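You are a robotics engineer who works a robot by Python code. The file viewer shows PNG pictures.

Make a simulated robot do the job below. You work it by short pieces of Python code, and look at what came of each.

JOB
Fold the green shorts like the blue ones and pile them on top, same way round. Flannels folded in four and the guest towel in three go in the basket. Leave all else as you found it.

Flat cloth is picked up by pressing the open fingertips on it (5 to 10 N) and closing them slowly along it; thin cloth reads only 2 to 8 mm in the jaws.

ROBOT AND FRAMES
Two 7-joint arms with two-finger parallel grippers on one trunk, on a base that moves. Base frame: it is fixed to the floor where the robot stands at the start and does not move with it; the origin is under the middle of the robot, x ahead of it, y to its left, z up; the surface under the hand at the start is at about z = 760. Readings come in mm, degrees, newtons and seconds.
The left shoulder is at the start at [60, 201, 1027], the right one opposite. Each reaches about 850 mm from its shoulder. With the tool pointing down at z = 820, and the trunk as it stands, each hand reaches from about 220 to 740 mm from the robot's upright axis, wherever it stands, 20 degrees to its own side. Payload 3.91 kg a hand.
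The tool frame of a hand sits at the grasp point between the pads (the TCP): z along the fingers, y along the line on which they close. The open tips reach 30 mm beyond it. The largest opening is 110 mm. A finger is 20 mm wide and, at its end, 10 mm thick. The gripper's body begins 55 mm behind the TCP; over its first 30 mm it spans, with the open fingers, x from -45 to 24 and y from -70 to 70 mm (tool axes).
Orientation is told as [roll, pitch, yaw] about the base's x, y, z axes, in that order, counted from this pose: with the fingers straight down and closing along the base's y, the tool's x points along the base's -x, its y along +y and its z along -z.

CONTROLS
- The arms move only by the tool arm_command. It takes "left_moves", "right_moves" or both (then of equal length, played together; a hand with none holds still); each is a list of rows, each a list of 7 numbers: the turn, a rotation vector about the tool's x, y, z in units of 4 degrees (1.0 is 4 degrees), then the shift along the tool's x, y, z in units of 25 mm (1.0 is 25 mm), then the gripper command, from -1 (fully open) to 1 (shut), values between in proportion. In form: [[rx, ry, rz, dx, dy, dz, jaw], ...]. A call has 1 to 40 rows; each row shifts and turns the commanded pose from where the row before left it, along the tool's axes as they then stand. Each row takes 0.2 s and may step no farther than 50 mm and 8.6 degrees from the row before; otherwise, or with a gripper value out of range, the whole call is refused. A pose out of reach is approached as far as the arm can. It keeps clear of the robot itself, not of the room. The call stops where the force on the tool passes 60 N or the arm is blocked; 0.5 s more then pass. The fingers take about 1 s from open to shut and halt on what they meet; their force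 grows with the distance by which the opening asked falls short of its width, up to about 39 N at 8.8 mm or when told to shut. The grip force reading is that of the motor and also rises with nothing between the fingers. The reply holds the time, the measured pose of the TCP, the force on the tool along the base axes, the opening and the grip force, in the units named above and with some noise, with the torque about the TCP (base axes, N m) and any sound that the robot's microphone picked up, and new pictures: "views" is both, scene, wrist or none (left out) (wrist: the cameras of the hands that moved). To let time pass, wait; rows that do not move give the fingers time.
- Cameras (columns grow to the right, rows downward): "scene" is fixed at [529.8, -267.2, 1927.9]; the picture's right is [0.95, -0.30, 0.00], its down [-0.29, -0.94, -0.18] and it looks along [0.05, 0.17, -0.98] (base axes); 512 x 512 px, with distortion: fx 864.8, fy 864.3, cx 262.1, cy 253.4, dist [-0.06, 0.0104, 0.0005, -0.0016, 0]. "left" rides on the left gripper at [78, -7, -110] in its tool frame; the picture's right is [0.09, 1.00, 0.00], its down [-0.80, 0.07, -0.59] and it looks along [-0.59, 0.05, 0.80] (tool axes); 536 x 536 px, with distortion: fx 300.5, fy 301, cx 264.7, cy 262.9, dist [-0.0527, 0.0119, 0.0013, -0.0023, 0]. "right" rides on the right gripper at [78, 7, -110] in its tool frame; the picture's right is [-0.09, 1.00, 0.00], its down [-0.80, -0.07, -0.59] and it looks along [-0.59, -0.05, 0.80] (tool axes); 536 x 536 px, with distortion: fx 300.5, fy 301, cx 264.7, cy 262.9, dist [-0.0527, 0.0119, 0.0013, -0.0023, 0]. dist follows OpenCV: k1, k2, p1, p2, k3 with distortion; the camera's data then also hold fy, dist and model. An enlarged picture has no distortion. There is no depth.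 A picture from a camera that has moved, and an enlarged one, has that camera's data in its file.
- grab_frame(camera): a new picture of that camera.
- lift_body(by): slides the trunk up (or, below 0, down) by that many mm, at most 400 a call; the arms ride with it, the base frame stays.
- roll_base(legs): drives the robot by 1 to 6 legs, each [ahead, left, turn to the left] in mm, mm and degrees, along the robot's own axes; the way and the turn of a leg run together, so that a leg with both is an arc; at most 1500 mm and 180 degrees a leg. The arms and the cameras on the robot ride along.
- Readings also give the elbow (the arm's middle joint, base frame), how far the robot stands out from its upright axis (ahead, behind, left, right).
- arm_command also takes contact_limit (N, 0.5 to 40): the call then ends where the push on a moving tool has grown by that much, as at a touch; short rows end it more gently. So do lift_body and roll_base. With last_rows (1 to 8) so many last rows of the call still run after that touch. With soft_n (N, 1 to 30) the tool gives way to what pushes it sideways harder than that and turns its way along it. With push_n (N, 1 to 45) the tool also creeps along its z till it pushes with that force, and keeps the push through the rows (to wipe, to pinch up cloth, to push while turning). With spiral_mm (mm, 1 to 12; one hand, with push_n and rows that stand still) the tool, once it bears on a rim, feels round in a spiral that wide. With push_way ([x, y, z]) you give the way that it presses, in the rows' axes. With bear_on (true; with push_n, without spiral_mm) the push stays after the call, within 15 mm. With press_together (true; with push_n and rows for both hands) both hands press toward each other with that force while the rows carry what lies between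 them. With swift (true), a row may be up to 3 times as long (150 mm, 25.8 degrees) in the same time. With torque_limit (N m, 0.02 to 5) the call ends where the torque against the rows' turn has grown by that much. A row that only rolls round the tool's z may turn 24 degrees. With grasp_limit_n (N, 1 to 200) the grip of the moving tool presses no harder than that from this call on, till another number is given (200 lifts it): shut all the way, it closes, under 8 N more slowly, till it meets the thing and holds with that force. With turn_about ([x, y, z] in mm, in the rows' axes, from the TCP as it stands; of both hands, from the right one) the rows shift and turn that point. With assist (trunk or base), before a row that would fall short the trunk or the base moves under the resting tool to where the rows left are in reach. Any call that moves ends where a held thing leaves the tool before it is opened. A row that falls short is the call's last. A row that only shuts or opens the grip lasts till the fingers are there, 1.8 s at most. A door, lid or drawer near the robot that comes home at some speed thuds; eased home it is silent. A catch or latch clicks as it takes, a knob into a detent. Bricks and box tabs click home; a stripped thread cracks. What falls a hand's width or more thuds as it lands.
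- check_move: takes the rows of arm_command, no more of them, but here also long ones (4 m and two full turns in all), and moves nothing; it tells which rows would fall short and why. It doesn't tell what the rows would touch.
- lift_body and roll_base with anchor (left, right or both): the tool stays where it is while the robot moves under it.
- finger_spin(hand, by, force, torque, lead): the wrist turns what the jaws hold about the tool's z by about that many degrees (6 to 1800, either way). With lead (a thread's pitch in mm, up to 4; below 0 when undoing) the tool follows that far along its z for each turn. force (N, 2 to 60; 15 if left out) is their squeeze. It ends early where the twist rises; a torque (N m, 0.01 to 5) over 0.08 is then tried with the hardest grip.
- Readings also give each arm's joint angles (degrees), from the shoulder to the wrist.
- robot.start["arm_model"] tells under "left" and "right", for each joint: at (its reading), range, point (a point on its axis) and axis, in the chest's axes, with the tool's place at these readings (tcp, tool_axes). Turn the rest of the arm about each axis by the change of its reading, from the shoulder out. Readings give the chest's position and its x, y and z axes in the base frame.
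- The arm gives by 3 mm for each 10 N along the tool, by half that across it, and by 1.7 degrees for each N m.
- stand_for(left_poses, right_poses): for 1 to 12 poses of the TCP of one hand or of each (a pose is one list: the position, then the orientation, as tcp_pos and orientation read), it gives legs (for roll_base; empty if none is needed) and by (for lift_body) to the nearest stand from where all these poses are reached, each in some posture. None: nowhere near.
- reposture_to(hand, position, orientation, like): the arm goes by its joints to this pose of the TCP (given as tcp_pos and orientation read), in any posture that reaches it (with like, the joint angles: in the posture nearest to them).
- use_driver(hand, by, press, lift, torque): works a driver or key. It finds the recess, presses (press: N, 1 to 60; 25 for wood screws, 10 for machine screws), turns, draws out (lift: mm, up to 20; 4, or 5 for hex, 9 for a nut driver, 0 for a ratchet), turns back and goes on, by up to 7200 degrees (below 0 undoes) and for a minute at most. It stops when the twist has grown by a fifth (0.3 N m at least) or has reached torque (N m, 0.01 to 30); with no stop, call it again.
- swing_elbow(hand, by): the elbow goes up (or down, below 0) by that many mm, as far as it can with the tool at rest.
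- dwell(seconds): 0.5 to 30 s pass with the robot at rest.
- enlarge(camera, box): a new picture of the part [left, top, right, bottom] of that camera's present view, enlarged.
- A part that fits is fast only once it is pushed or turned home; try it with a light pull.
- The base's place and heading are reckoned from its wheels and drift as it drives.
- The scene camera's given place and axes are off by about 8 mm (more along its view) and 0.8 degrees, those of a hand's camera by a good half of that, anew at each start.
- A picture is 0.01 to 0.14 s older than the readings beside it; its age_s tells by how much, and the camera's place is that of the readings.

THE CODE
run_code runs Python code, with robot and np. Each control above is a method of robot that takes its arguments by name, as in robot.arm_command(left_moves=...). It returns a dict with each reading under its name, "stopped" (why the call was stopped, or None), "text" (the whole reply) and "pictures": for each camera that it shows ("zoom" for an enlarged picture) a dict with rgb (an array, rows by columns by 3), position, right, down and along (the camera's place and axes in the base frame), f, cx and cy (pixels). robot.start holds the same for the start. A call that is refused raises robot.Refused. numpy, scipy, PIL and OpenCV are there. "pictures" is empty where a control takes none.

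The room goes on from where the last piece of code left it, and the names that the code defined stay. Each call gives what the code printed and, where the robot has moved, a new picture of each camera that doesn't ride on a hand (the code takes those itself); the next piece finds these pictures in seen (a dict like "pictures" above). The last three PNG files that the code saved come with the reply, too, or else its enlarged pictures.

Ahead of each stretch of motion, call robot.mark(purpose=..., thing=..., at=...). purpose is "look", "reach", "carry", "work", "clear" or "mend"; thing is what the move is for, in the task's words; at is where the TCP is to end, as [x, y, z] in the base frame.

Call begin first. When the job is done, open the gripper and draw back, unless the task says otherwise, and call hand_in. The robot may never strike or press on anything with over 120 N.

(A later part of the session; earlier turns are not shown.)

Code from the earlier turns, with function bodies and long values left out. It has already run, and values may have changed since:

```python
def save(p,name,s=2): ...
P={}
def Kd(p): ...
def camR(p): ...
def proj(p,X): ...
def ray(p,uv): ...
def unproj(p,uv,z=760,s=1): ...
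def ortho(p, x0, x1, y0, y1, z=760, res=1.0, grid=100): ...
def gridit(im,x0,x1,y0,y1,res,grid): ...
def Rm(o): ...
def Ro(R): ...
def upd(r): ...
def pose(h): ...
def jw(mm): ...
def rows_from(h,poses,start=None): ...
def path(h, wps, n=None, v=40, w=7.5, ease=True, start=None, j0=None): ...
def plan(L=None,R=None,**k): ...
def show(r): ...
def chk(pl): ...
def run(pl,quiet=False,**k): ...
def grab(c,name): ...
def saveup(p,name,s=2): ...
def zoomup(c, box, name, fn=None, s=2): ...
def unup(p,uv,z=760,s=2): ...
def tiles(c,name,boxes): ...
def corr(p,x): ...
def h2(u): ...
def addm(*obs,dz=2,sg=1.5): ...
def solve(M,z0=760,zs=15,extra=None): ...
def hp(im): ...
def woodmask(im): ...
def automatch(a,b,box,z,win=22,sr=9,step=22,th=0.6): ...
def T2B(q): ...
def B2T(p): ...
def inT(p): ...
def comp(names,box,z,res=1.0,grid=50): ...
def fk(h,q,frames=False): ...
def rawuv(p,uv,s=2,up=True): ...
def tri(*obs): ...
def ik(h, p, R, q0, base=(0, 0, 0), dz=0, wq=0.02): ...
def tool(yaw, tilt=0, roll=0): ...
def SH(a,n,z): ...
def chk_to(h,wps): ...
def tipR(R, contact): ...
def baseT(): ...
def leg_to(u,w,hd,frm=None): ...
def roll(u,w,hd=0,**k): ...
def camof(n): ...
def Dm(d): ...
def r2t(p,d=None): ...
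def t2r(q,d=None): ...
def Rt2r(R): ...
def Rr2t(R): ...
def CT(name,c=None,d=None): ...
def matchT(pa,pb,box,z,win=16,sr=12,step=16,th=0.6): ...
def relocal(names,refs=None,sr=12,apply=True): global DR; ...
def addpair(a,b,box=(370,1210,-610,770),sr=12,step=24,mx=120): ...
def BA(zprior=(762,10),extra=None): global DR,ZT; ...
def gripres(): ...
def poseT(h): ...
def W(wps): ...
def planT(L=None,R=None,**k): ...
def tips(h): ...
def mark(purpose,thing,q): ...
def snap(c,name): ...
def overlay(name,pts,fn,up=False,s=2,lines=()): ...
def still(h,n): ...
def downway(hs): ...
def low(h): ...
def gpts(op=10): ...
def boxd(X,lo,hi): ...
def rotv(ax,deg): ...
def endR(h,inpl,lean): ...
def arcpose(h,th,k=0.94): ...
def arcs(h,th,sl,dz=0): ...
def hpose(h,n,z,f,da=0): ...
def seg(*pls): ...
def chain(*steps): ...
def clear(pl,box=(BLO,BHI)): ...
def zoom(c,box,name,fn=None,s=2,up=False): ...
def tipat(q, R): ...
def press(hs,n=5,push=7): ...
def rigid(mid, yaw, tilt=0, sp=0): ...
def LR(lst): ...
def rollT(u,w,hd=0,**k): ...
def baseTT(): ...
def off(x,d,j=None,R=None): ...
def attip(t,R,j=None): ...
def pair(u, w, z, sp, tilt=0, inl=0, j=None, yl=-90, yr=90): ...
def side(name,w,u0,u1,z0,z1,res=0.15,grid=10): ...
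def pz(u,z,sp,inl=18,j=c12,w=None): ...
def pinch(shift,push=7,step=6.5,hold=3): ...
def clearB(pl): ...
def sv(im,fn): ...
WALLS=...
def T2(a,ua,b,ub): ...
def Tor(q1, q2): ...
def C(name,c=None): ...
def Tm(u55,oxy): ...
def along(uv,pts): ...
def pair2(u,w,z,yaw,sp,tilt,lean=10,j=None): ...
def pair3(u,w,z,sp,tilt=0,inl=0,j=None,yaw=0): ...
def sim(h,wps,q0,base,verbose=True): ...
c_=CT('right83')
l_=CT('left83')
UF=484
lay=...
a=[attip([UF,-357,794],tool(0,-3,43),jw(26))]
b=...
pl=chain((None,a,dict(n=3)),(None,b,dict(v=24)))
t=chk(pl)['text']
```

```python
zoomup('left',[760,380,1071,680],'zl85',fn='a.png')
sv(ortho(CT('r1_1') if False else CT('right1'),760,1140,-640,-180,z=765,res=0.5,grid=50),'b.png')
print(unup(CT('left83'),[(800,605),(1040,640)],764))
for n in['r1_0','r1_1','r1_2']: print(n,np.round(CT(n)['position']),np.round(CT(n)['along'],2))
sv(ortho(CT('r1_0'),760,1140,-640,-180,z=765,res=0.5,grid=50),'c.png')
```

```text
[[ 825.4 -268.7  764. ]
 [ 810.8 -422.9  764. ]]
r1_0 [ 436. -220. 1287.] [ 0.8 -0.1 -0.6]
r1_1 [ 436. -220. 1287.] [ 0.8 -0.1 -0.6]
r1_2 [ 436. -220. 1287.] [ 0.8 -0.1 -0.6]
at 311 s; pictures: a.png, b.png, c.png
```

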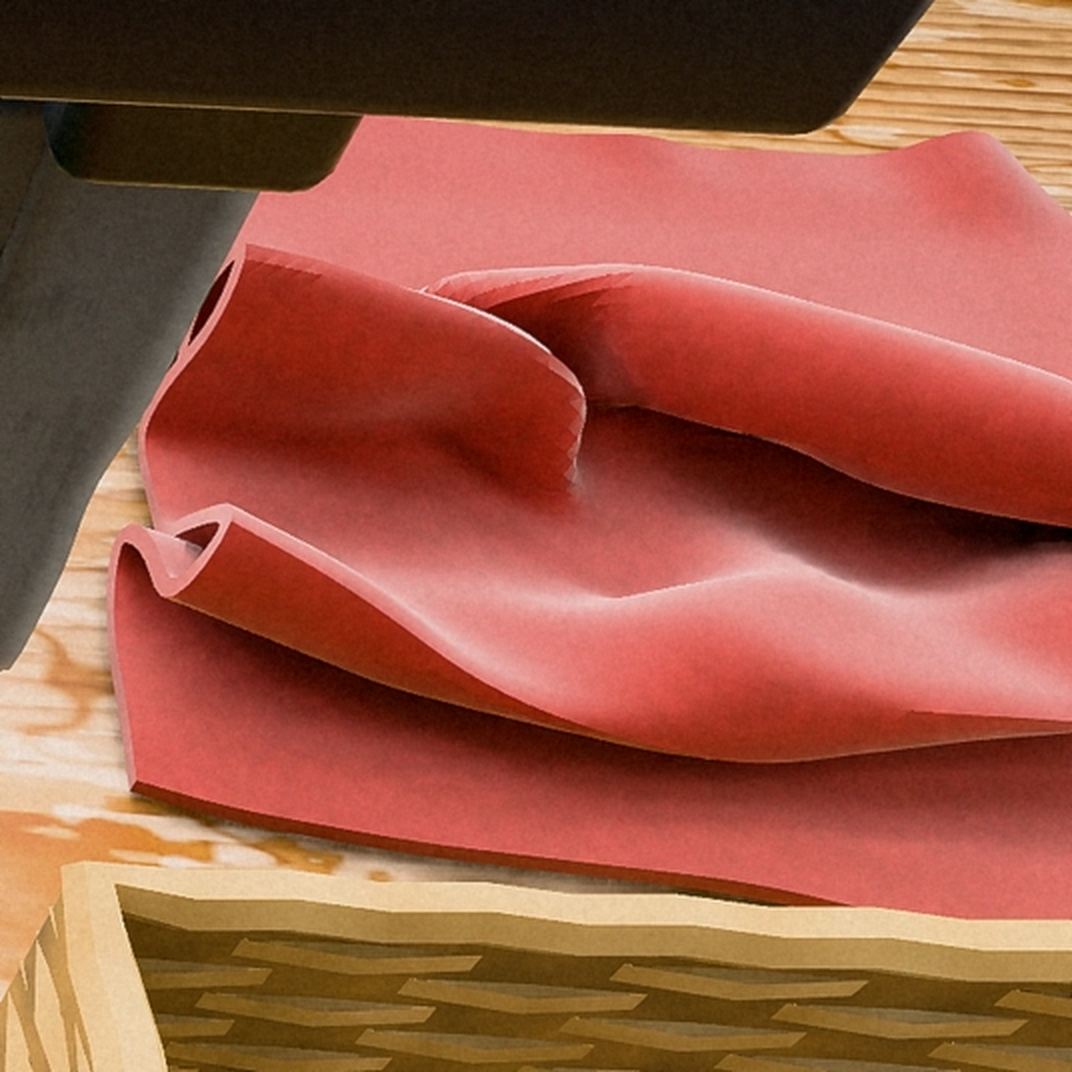

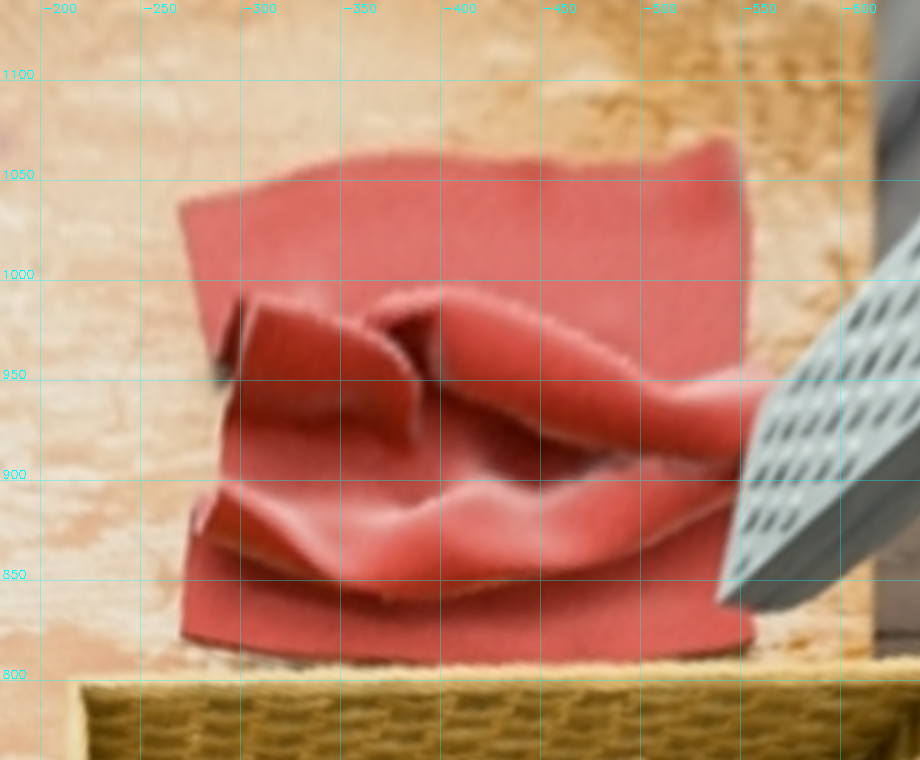

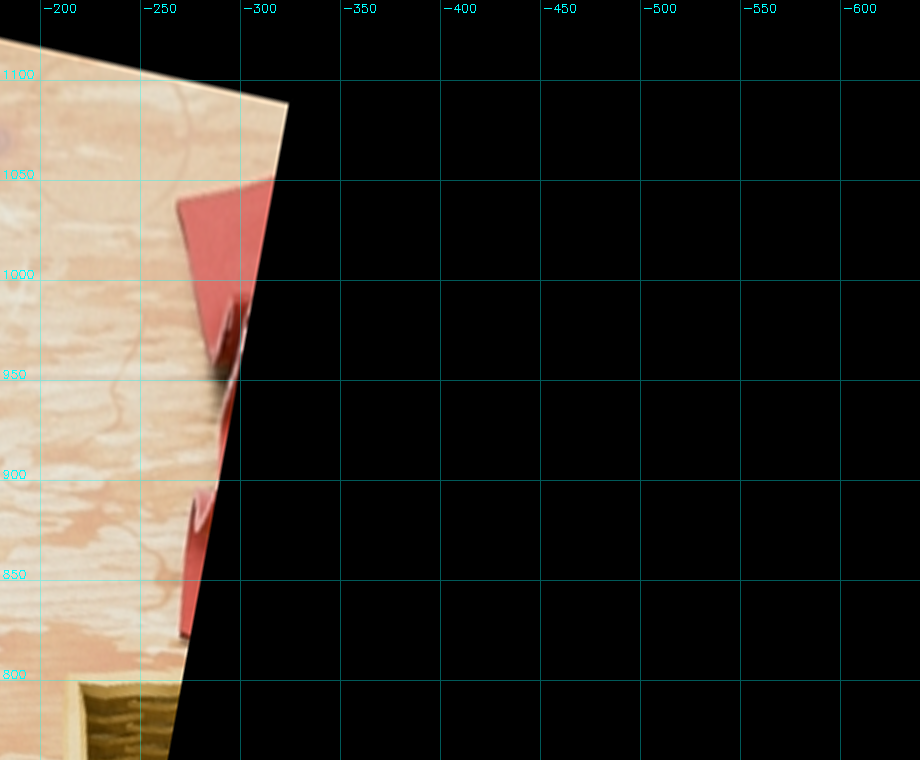

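```python
L=[attip([740,-220,930],tool(0,8),jw(58)),attip([800,-312,868],tool(0,10),jw(58))]
R=[attip([640,-450,925],tool(0,6),jw(60)),attip([800,-512,868],tool(0,10),jw(58))]
pl=planT(L=L,R=R,v=36); clearB(pl); t=chk(pl)['text']; print(t[:400])
if 'every row' in t:
    mark('reach','red guest towel',[795,-412,898])
    run(pl)
    snap('left','left86'); snap('right','right86')
    saveup(P['left86'],'a.png',2); saveup(P['right86'],'b.png',2)
```

```text
left 10 rows {'near': 288, 'far': 43, 'left': 46, 'right': 237} min z 868.2
right 10 rows {'near': 118, 'far': 35, 'left': 96, 'right': 54} min z 868.2
hands apart 83
every row is in reach
every row is in reach
t 313.1 stopped: None
  left [653.0, -550.6, 898.0] [-0.1, -9.9, -18.1] F [-0.4, 0.8, 0.5] open 59.2 gf 0.0 J [-26.7, 67.1, -36.6, 50.7, 13.5, 61.2, 5.1] el [344.0, -424.0, 1198.0]
  right [590.1, -742.7, 897.0] [0.2, -9.9, -18.5] F [0.3, 0.0, -0.1] open 59.8 gf 0.1 J [1.7, 65.1, 31.2, 51.6, 126.3, -70.0, -149.5] el [253.0, -787.0, 1158.0]
  base [-11.4, -427.2, -18.4] trunk [-472.0, 118.0] out [710.0, 290.0, 300.0, 340.0]
at 313 s; pictures: scene, a.png, b.png
```

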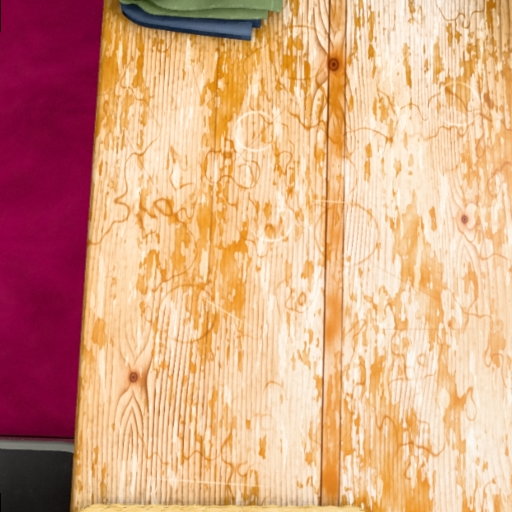

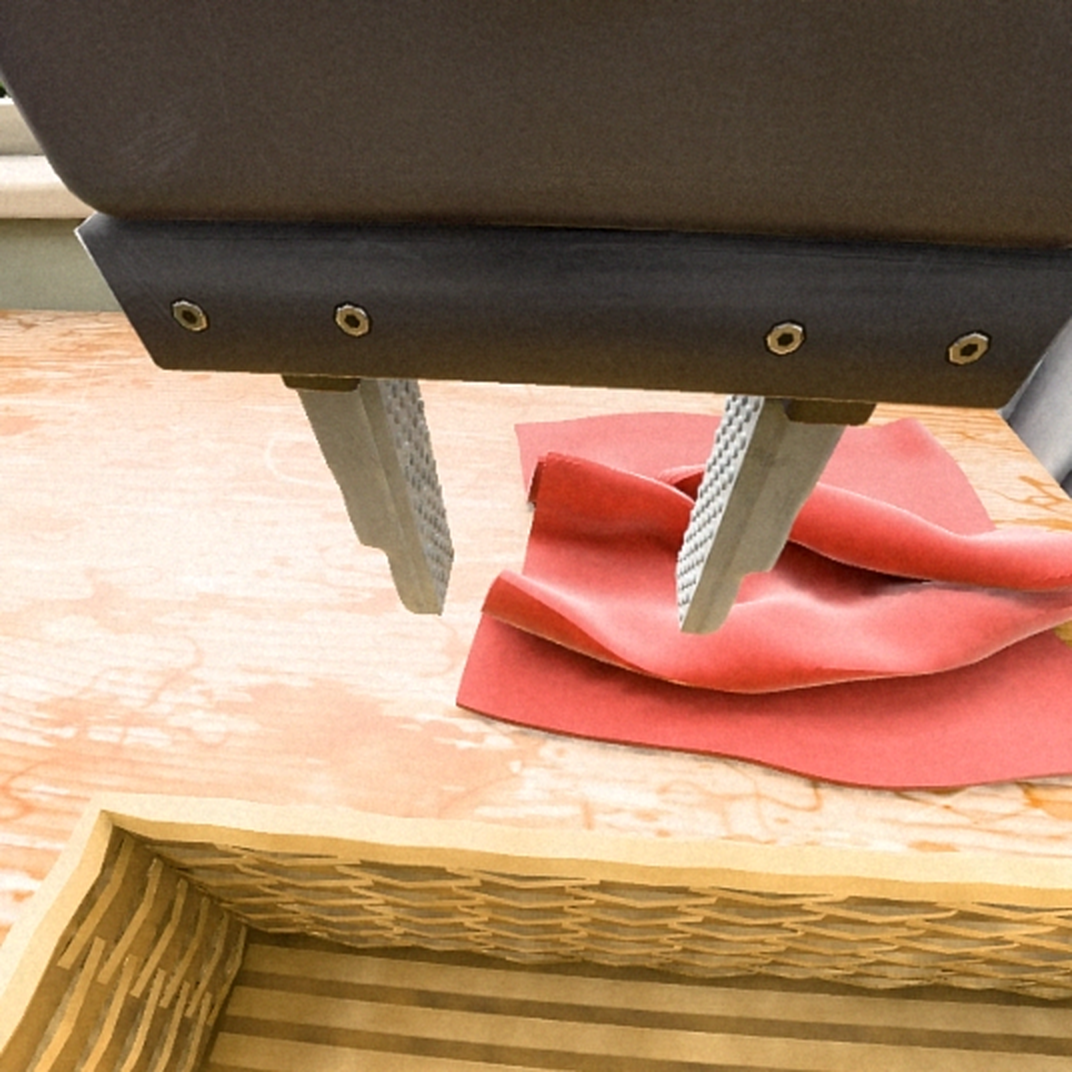

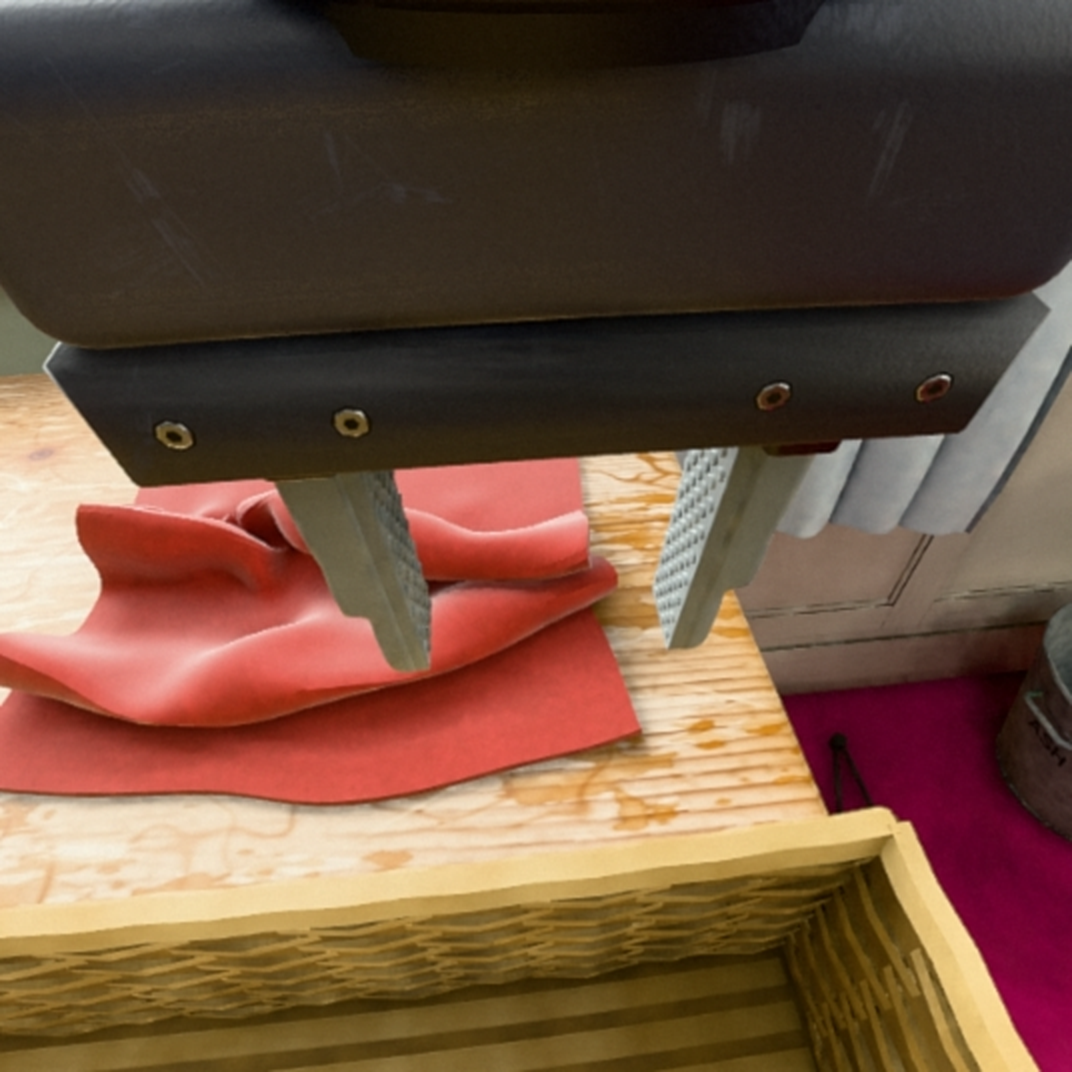

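```python
l_=CT('left86'); r_=CT('right86'); l3=CT('left83')
print('edge L',np.round(unup(l_,[(457,704),(540,727),(620,738),(700,751),(800,773),(900,786),(1000,781)],764)[:,:2]).tolist())
print('edge R',np.round(unup(r_,[(640,732),(560,750),(470,776),(350,803),(200,792),(50,791)],764)[:,:2]).tolist())
print('side L',np.round(unup(l_,[(470,660),(483,612)],764)[:,:2]).tolist(),'side R',np.round(unup(r_,[(615,660),(596,615)],764)[:,:2]).tolist())
print('front valley',T2(l_,(482,608),l3,(808,549)),'crest2',T2(l_,(503,571),l3,(826,522)),'crest3',T2(l_,(549,452),r_,(80,504)))
print('lip',T2(l_,(740,693),r_,(185,726)),T2(l_,(820,672),r_,(285,693)))
print('rim',unup(l_,[(110,795),(540,830),(1000,860)],855),unup(r_,[(880,808),(400,872)],855))
print('rim tri',T2(l_,(103,795),l3,(779,630)))
sv(ortho(l_,780,960,-480,-240,z=783,res=0.3,grid=20),'a.png'); sv(ortho(r_,780,960,-480,-240,z=783,res=0.3,grid=20),'b.png'); sv(ortho(CT('zl85'),780,960,-480,-240,z=783,res=0.3,grid=20),'c.png')
```

```text
edge L [[826.0, -271.0], [818.0, -306.0], [817.0, -339.0], [814.0, -371.0], [808.0, -409.0], [805.0, -447.0], [810.0, -487.0]]
edge R [[822.0, -555.0], [817.0, -521.0], [810.0, -484.0], [803.0, -438.0], [813.0, -377.0], [818.0, -314.0]]
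side L [[848.0, -272.0], [876.0, -274.0]] side R [[859.0, -551.0], [886.0, -547.0]]
front valley (array([ 863.7, -276.1,  780. ]), [1.2, 1.2]) crest2 (array([ 873.3, -284.8,  796.4]), [0.1, 0.1]) crest3 (array([ 939.3, -299.2,  814.6]), [0.3, 0.3])
lip (array([ 823.5, -380.5,  793.7]), [0.9, 0.9]) (array([ 837.4, -414.4,  790.6]), [0.5, 0.5])
rim [[ 740.  -215.6  855. ]
 [ 743.2 -312.3  855. ]
 [ 744.7 -409.1  855. ]] [[ 748.2 -586.2  855. ]
 [ 745.8 -478.1  855. ]]
rim tri (array([ 740.2, -213.6,  854.8]), [0.3, 0.3])
at 313 s; pictures: a.png, b.png, c.png
```

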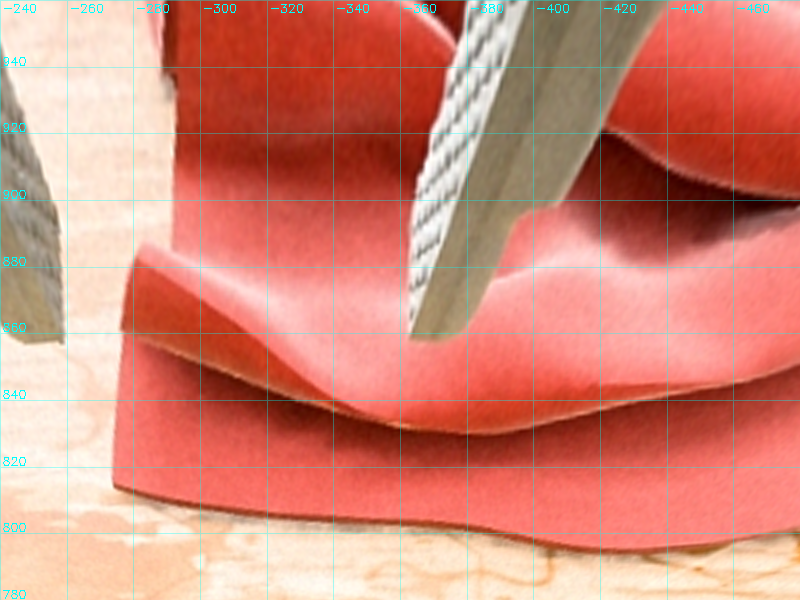

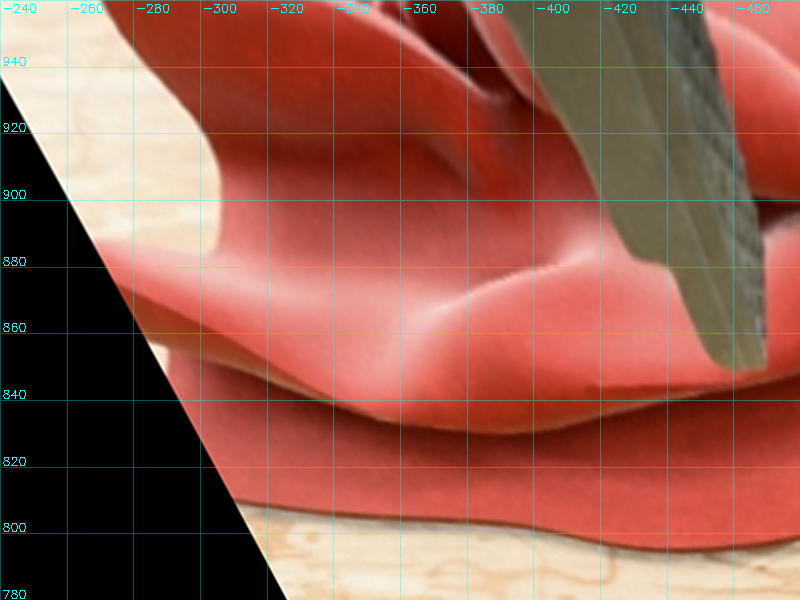

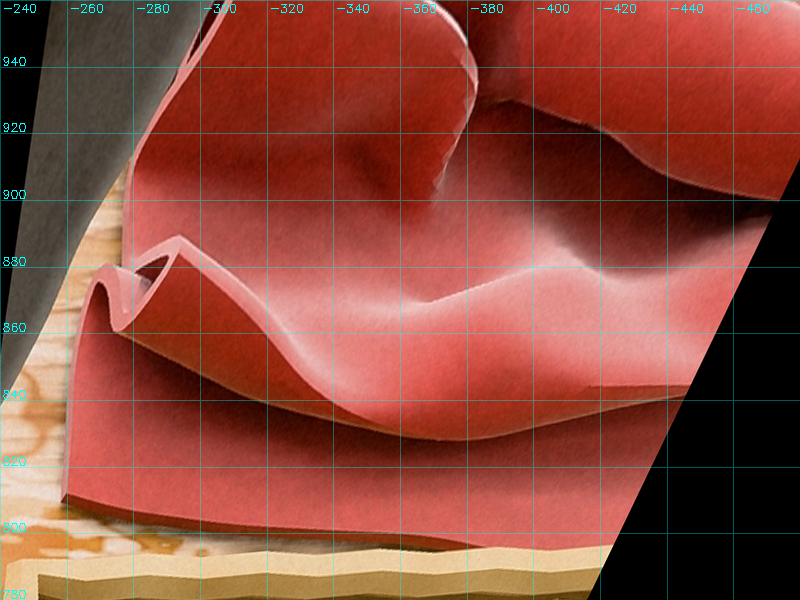

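```python
WALLS['far']=([731,-602,760],[748,-210,857])
RLt=tool(-5,8); RRt=tool(8,8); OP=56
L=[attip([808,-318,815],RLt,jw(OP)),attip([814,-319,778],RLt,jw(OP)),attip([826,-319.5,772],RLt,jw(OP)),attip([838,-320,771],RLt,jw(OP))]
R=[attip([822,-508,820],RRt,jw(OP)),attip([832,-507,790],RRt,jw(OP)),attip([834,-507,771],RRt,jw(OP))]
pl=planT(L=L,R=R,v=15); clearB(pl); t=chk(pl)['text']; print(t[:400])
pl2=chain((L,R,dict(v=25)),([attip([836,-342,766],RLt,jw(4))],[attip([831,-485,766],RRt,jw(4))],dict(n=4))); clearB(pl2); print(chk(pl2)['text'][:400])
```

```text
left 9 rows {'near': 284, 'far': 25, 'left': 48, 'right': 218} min z 771.6
right 9 rows {'near': 298, 'far': 26, 'left': 232, 'right': 46} min z 771.6
hands apart 69
every row is in reach
every row is in reach
left 10 rows {'near': 284, 'far': 21, 'left': 48, 'right': 200} min z 766.6
right 10 rows {'near': 299, 'far': 21, 'left': 210, 'right': 46} min z 766.6
hands apart 26
every row is in reach
every row is in reach
at 313 s; pictures: scene
```

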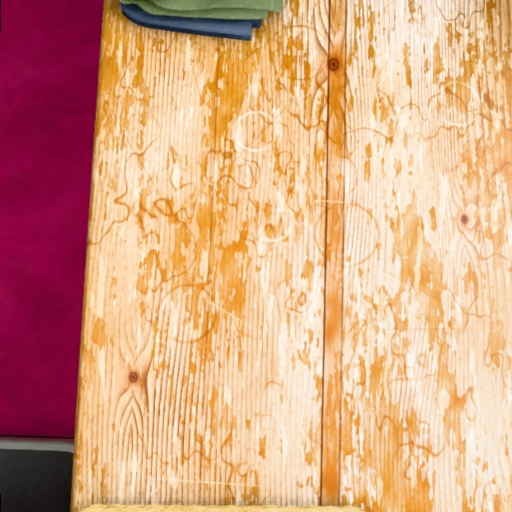

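```python
mark('reach','red guest towel',[832,-413,795])
r=run(pl)
if not r['stopped']:
    press(['left','right'],n=4,push=8)
snap('left','left87'); snap('right','right87')
saveup(P['left87'],'a.png',2); saveup(P['right87'],'b.png',2)
```

```text
t 316.0 stopped: None
  left [689.4, -569.8, 800.6] [0.3, -8.4, -23.3] F [-0.2, 0.3, 0.4] open 56.3 gf 0.1 J [-16.8, 84.5, -34.7, 28.6, 15.0, 64.8, 1.9] el [387.0, -432.0, 1091.0]
  right [625.6, -747.1, 800.7] [0.0, -8.1, -10.4] F [0.4, 0.0, -0.2] open 57.0 gf 0.1 J [1.0, 81.7, 32.2, 33.0, 124.0, -69.2, -164.8] el [291.0, -763.0, 1071.0]
  base [-11.4, -427.2, -18.4] trunk [-472.0, 118.0] out [750.0, 290.0, 290.0, 300.0]
t 317.6 stopped: None
  left [690.0, -569.6, 793.8] [0.1, -7.9, -23.3] F [-2.2, 0.5, 7.5] open 56.3 gf 0.1 J [-15.8, 86.0, -34.5, 26.1, 15.0, 65.8, 2.0] el [391.0, -430.0, 1081.0]
  right [625.8, -746.6, 795.1] [0.1, -8.4, -10.2] F [1.2, -0.3, 7.7] open 55.8 gf 0.0 J [1.1, 82.5, 32.4, 32.6, 123.7, -68.6, -165.1] el [291.0, -762.0, 1067.0]
  base [-11.4, -427.2, -18.4] trunk [-472.0, 118.0] out [750.0, 290.0, 290.0, 300.0]
{'left': (array([ 839.5, -319.2,  764.1]), np.float64(763.0)), 'right': (array([ 834.1, -506.5,  765.4]), np.float64(764.3))}
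at 318 s; pictures: scene, a.png, b.png
```

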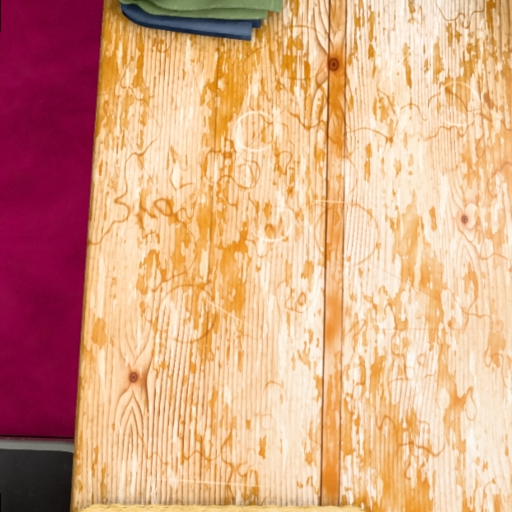

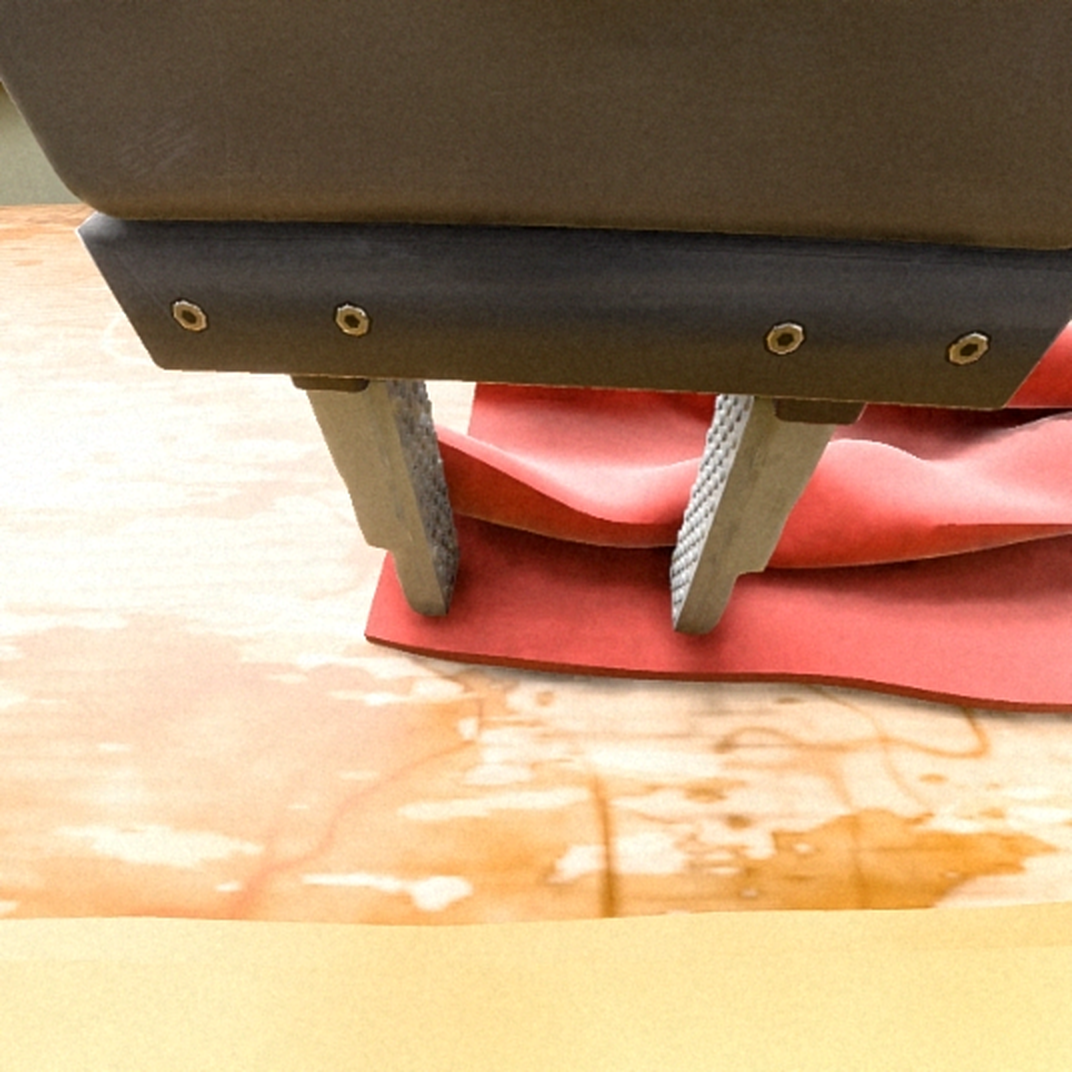

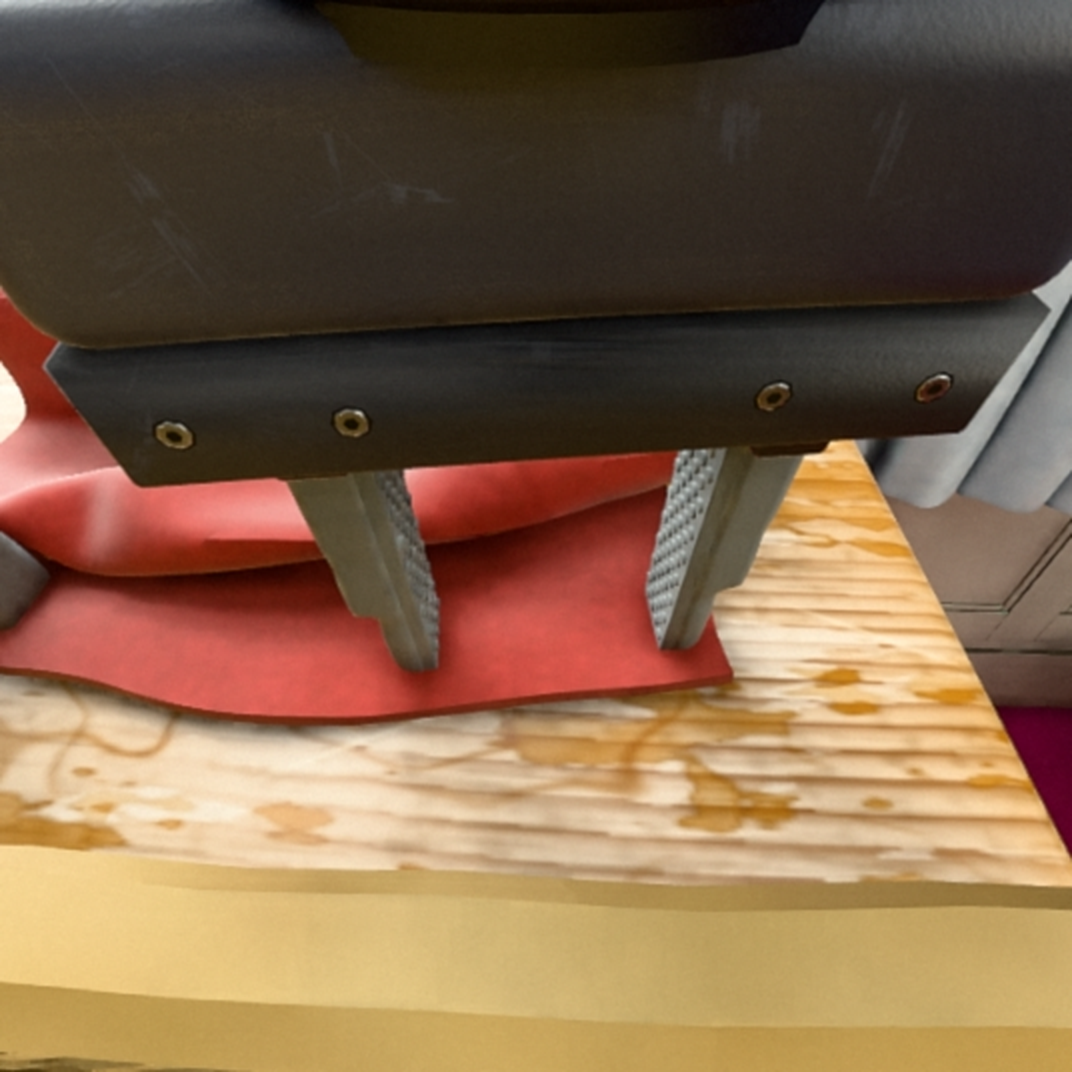

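```python
mark('work','red guest towel',[829,-413,795])
pinch({'left':[-4,-21,0],'right':[-4,21,0]},step=4.5,push=8)
snap('left','left88'); snap('right','right88')
saveup(P['left88'],'a.png',2); saveup(P['right88'],'b.png',2)
```

```text
t 321.0 stopped: None
  left [680.2, -586.5, 793.7] [0.2, -8.4, -23.4] F [0.5, 2.7, 7.2] open 4.2 gf 38.6 J [-17.8, 86.2, -34.4, 27.3, 14.7, 64.8, 3.7] el [384.0, -440.0, 1084.0]
  right [628.5, -727.5, 795.1] [-0.4, -8.3, -10.5] F [-0.2, -2.9, 8.3] open 5.8 gf 7.5 J [-0.8, 83.2, 32.2, 32.5, 123.0, -68.9, -162.7] el [296.0, -751.0, 1067.0]
  base [-11.4, -427.2, -18.4] trunk [-472.0, 118.0] out [750.0, 290.0, 290.0, 290.0]
{'left': (array([ 835.7, -338.3,  764. ]), np.float64(762.9)), 'right': (array([ 830.7, -487.8,  765.4]), np.float64(764.3))}
at 321 s; pictures: scene, a.png, b.png
```

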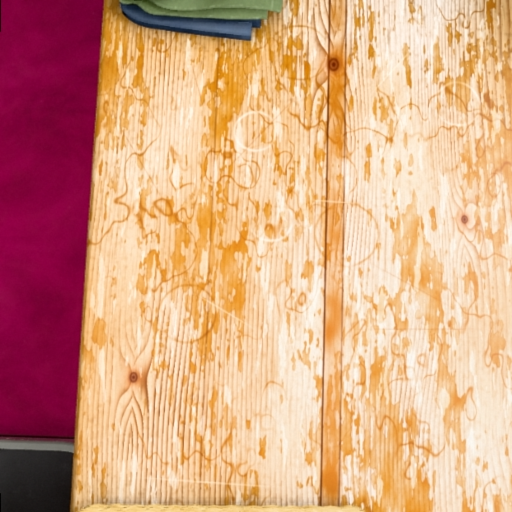

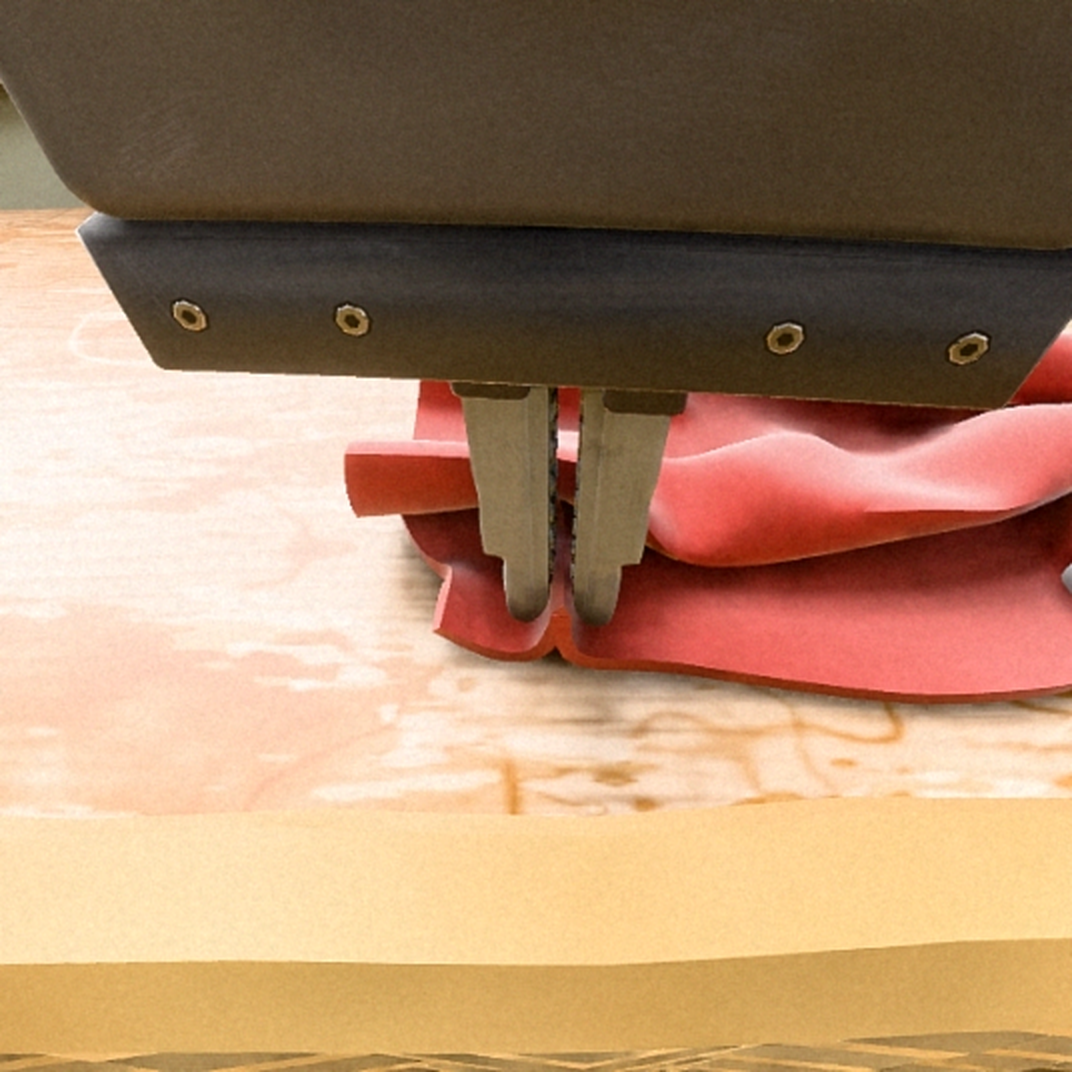

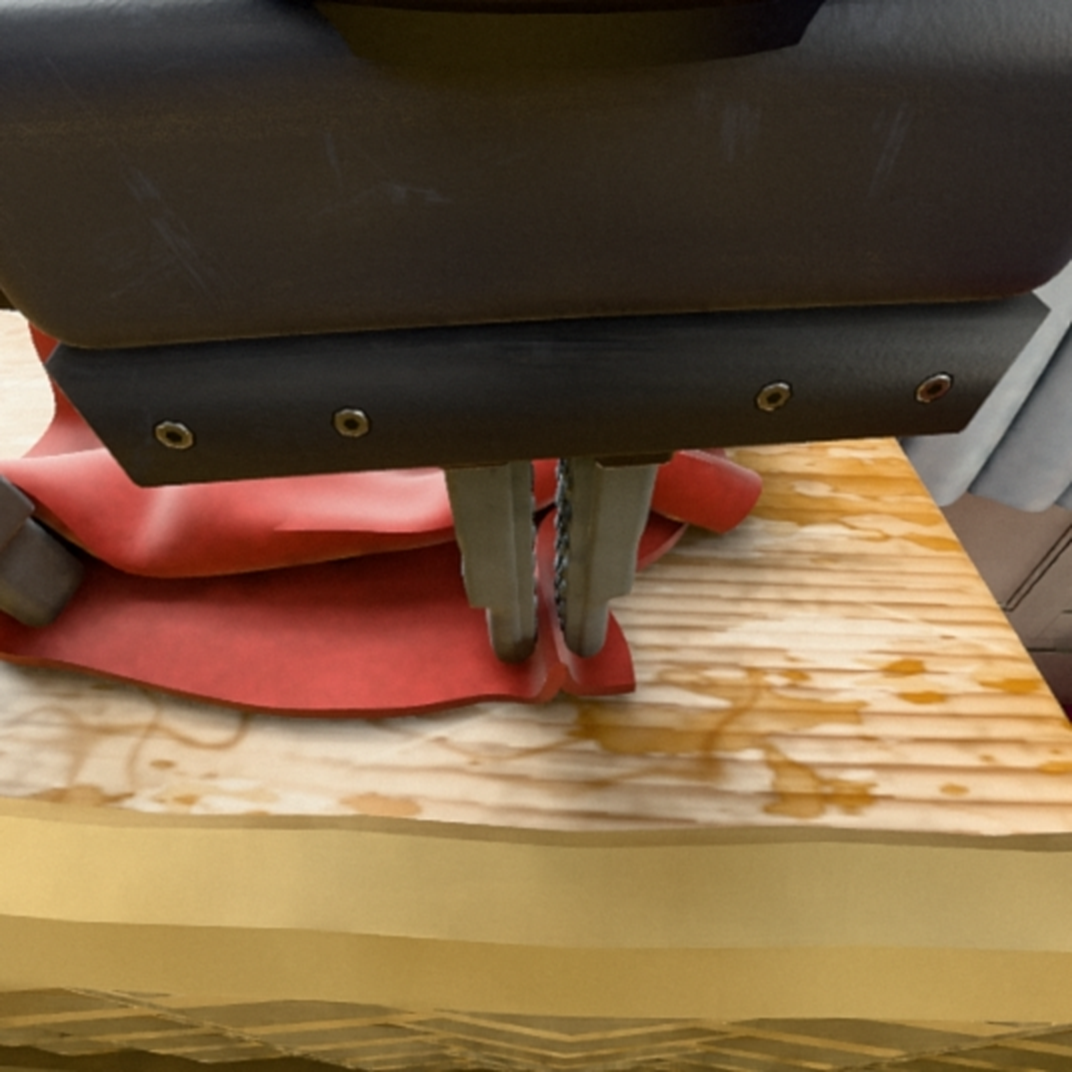

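```python
wp=LR([pair2(836,-413,810,0,150,10,5),pair2(850,-410,950,0,151,22,10),pair2(855,-402,1120,0,152,38,10),pair2(858,-395,1262,0,152,52,10)])
pl=planT(*wp,v=30); clearB(pl); t=chk(pl)['text']; print(t[:900])
```

```text
left 17 rows {'near': 304, 'far': 29, 'left': 75, 'right': 204} min z 776.8
right 17 rows {'near': 300, 'far': 31, 'left': 213, 'right': 66} min z 778.1
hands apart 37
every row is in reach
every row is in reach
at 321 s; pictures: scene
```

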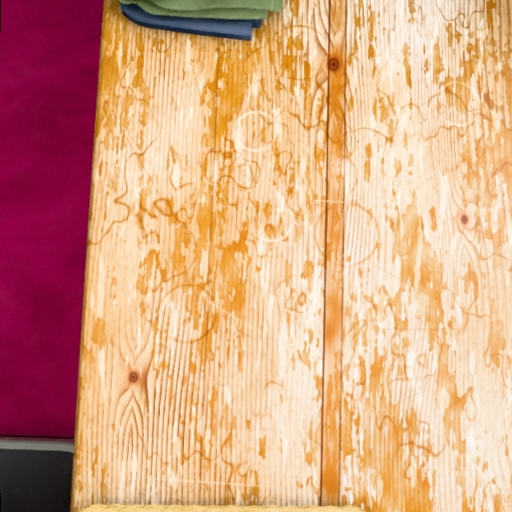

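```python
mark('carry','red guest towel',[835,-395,1280])
r=run(pl)
snap('left','left89'); snap('right','right89')
saveup(P['left89'],'a.png',2); saveup(P['right89'],'b.png',2)
```

```text
t 325.1 stopped: None
  left [692.5, -565.7, 1276.9] [-9.8, -51.7, -18.2] F [-0.7, 0.5, -0.1] open 4.1 gf 38.8 J [-33.6, 44.9, -37.0, 34.2, 10.6, 56.9, 1.5] el [283.0, -356.0, 1297.0]
  right [641.6, -719.6, 1276.1] [10.1, -51.6, -17.8] F [0.5, -0.4, -0.9] open 5.4 gf 6.7 J [-11.7, 47.0, 40.9, 32.4, 120.1, -65.0, -159.3] el [200.0, -743.0, 1261.0]
  base [-11.4, -427.2, -18.4] trunk [-472.0, 118.0] out [740.0, 290.0, 300.0, 310.0]
at 326 s; pictures: scene, a.png, b.png
```

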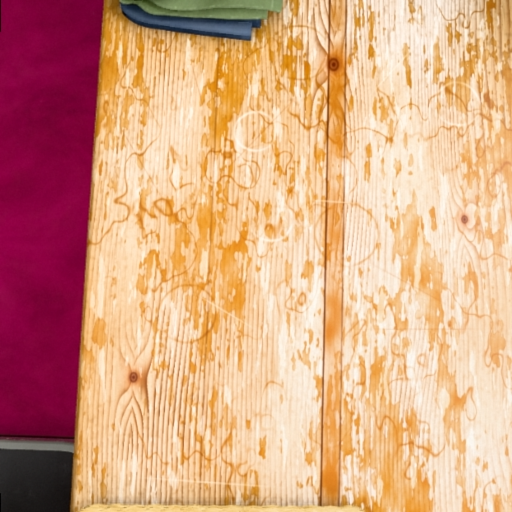

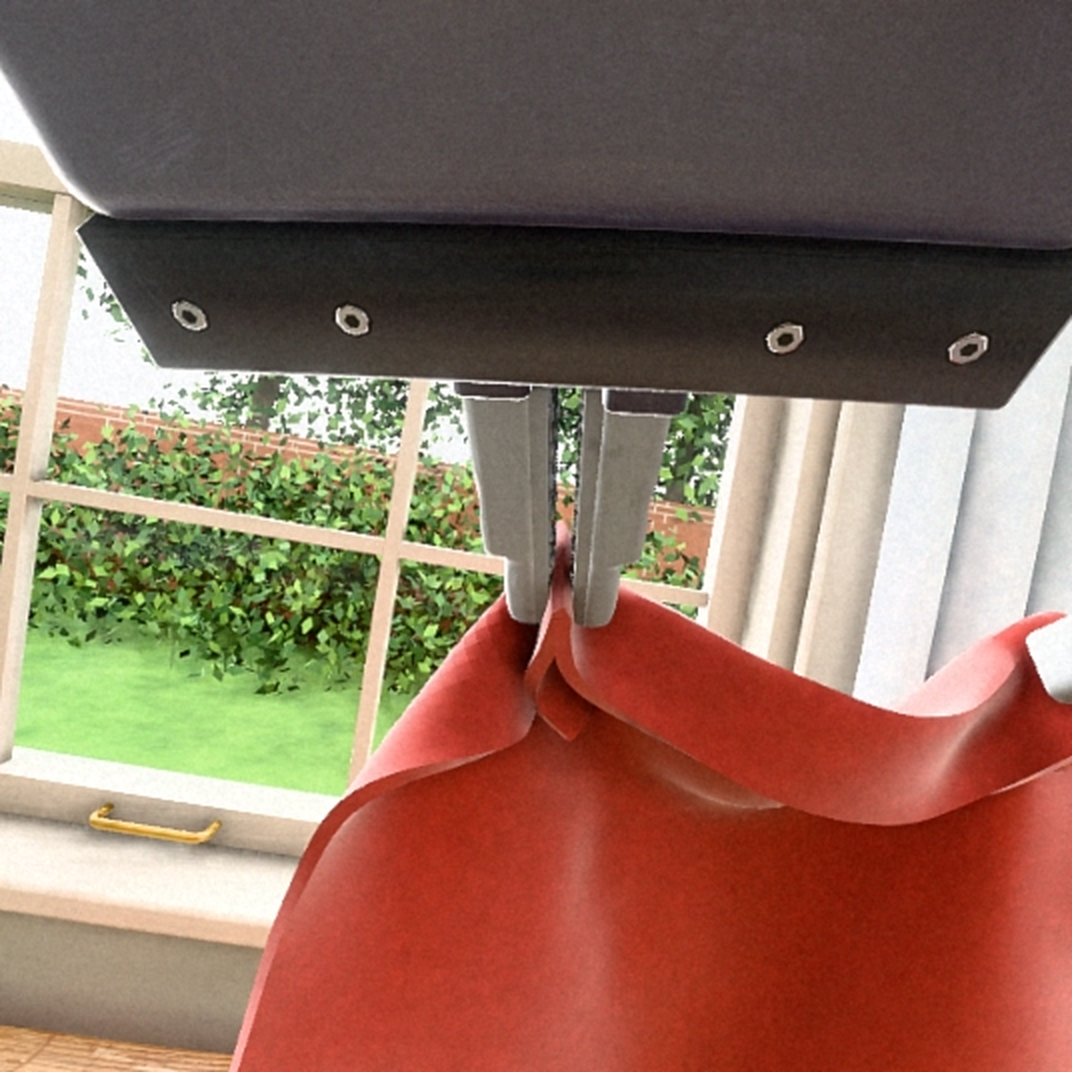

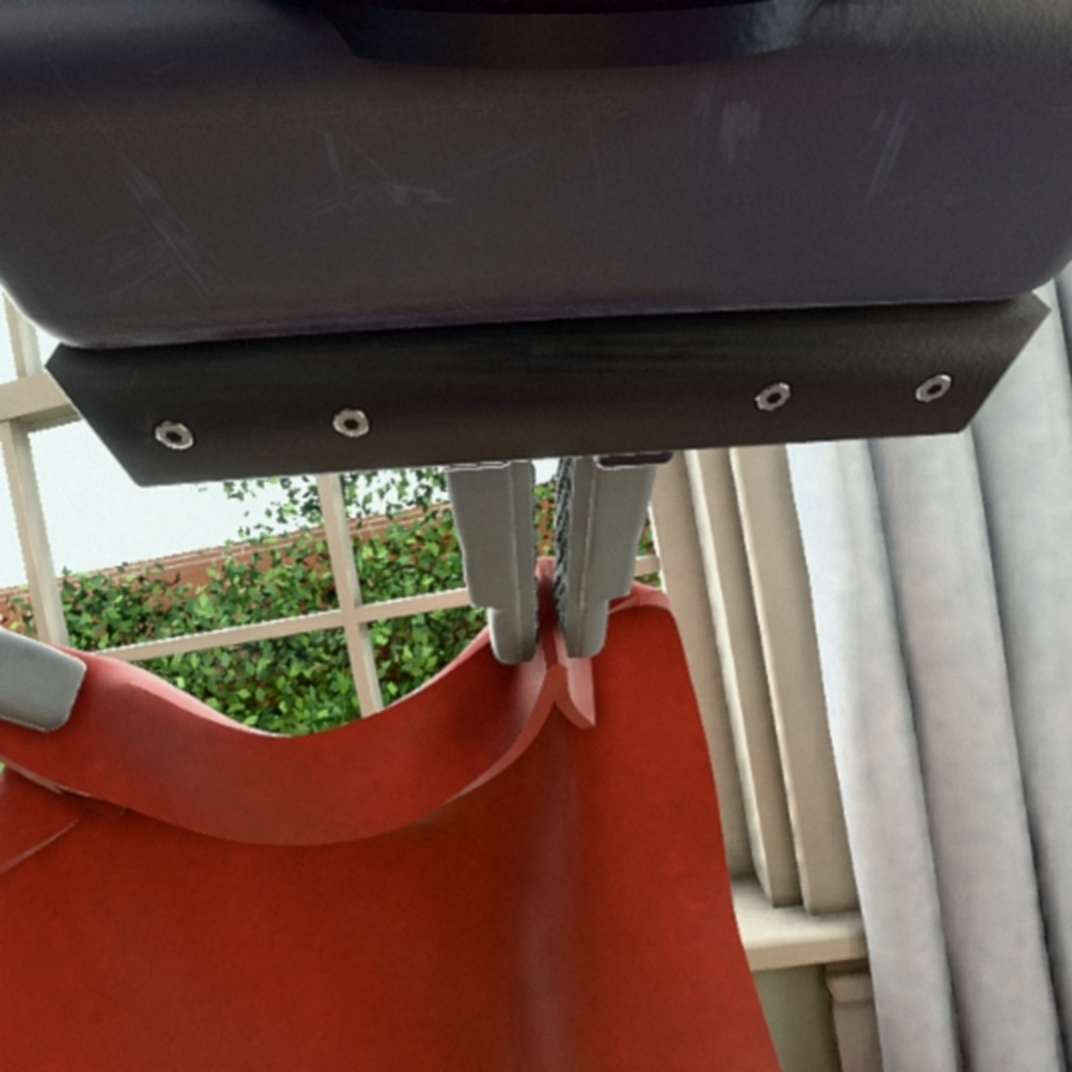

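```python
mark('carry','red guest towel',[858,78,1280])
rollT(148,70,0)
snap('scene','sc90'); snap('left','left90'); snap('right','right90')
print(baseTT(),tips('left'),tips('right'))
zoom('scene',[340,150,512,420],'sczs90',fn='a.png')
```

```text
leg [ 22.7 473.1   0.2]
t 329.6 stopped: None
  left [865.8, -124.8, 1276.6] [-9.8, -51.7, -18.5] F [-0.1, 0.0, 0.2] open 4.1 gf 39.3 J [-33.7, 44.8, -37.0, 34.3, 10.5, 56.8, 1.6] el [457.0, 88.0, 1298.0]
  right [814.5, -278.4, 1276.0] [10.2, -51.6, -18.2] F [0.5, -0.2, -0.7] open 5.4 gf 6.3 J [-11.7, 46.9, 40.9, 32.5, 120.1, -65.0, -159.3] el [373.0, -299.0, 1261.0]
  base [159.4, 18.6, -18.7] trunk [-471.0, 119.0] out [740.0, 290.0, 300.0, 310.0]
baseT [144.7  69.5   0.3]
[147.4  73.8  -0.5] [ 886.4  153.3 1258.3] [ 885.7    1.9 1257.7]
at 332 s; pictures: scene, a.png
```

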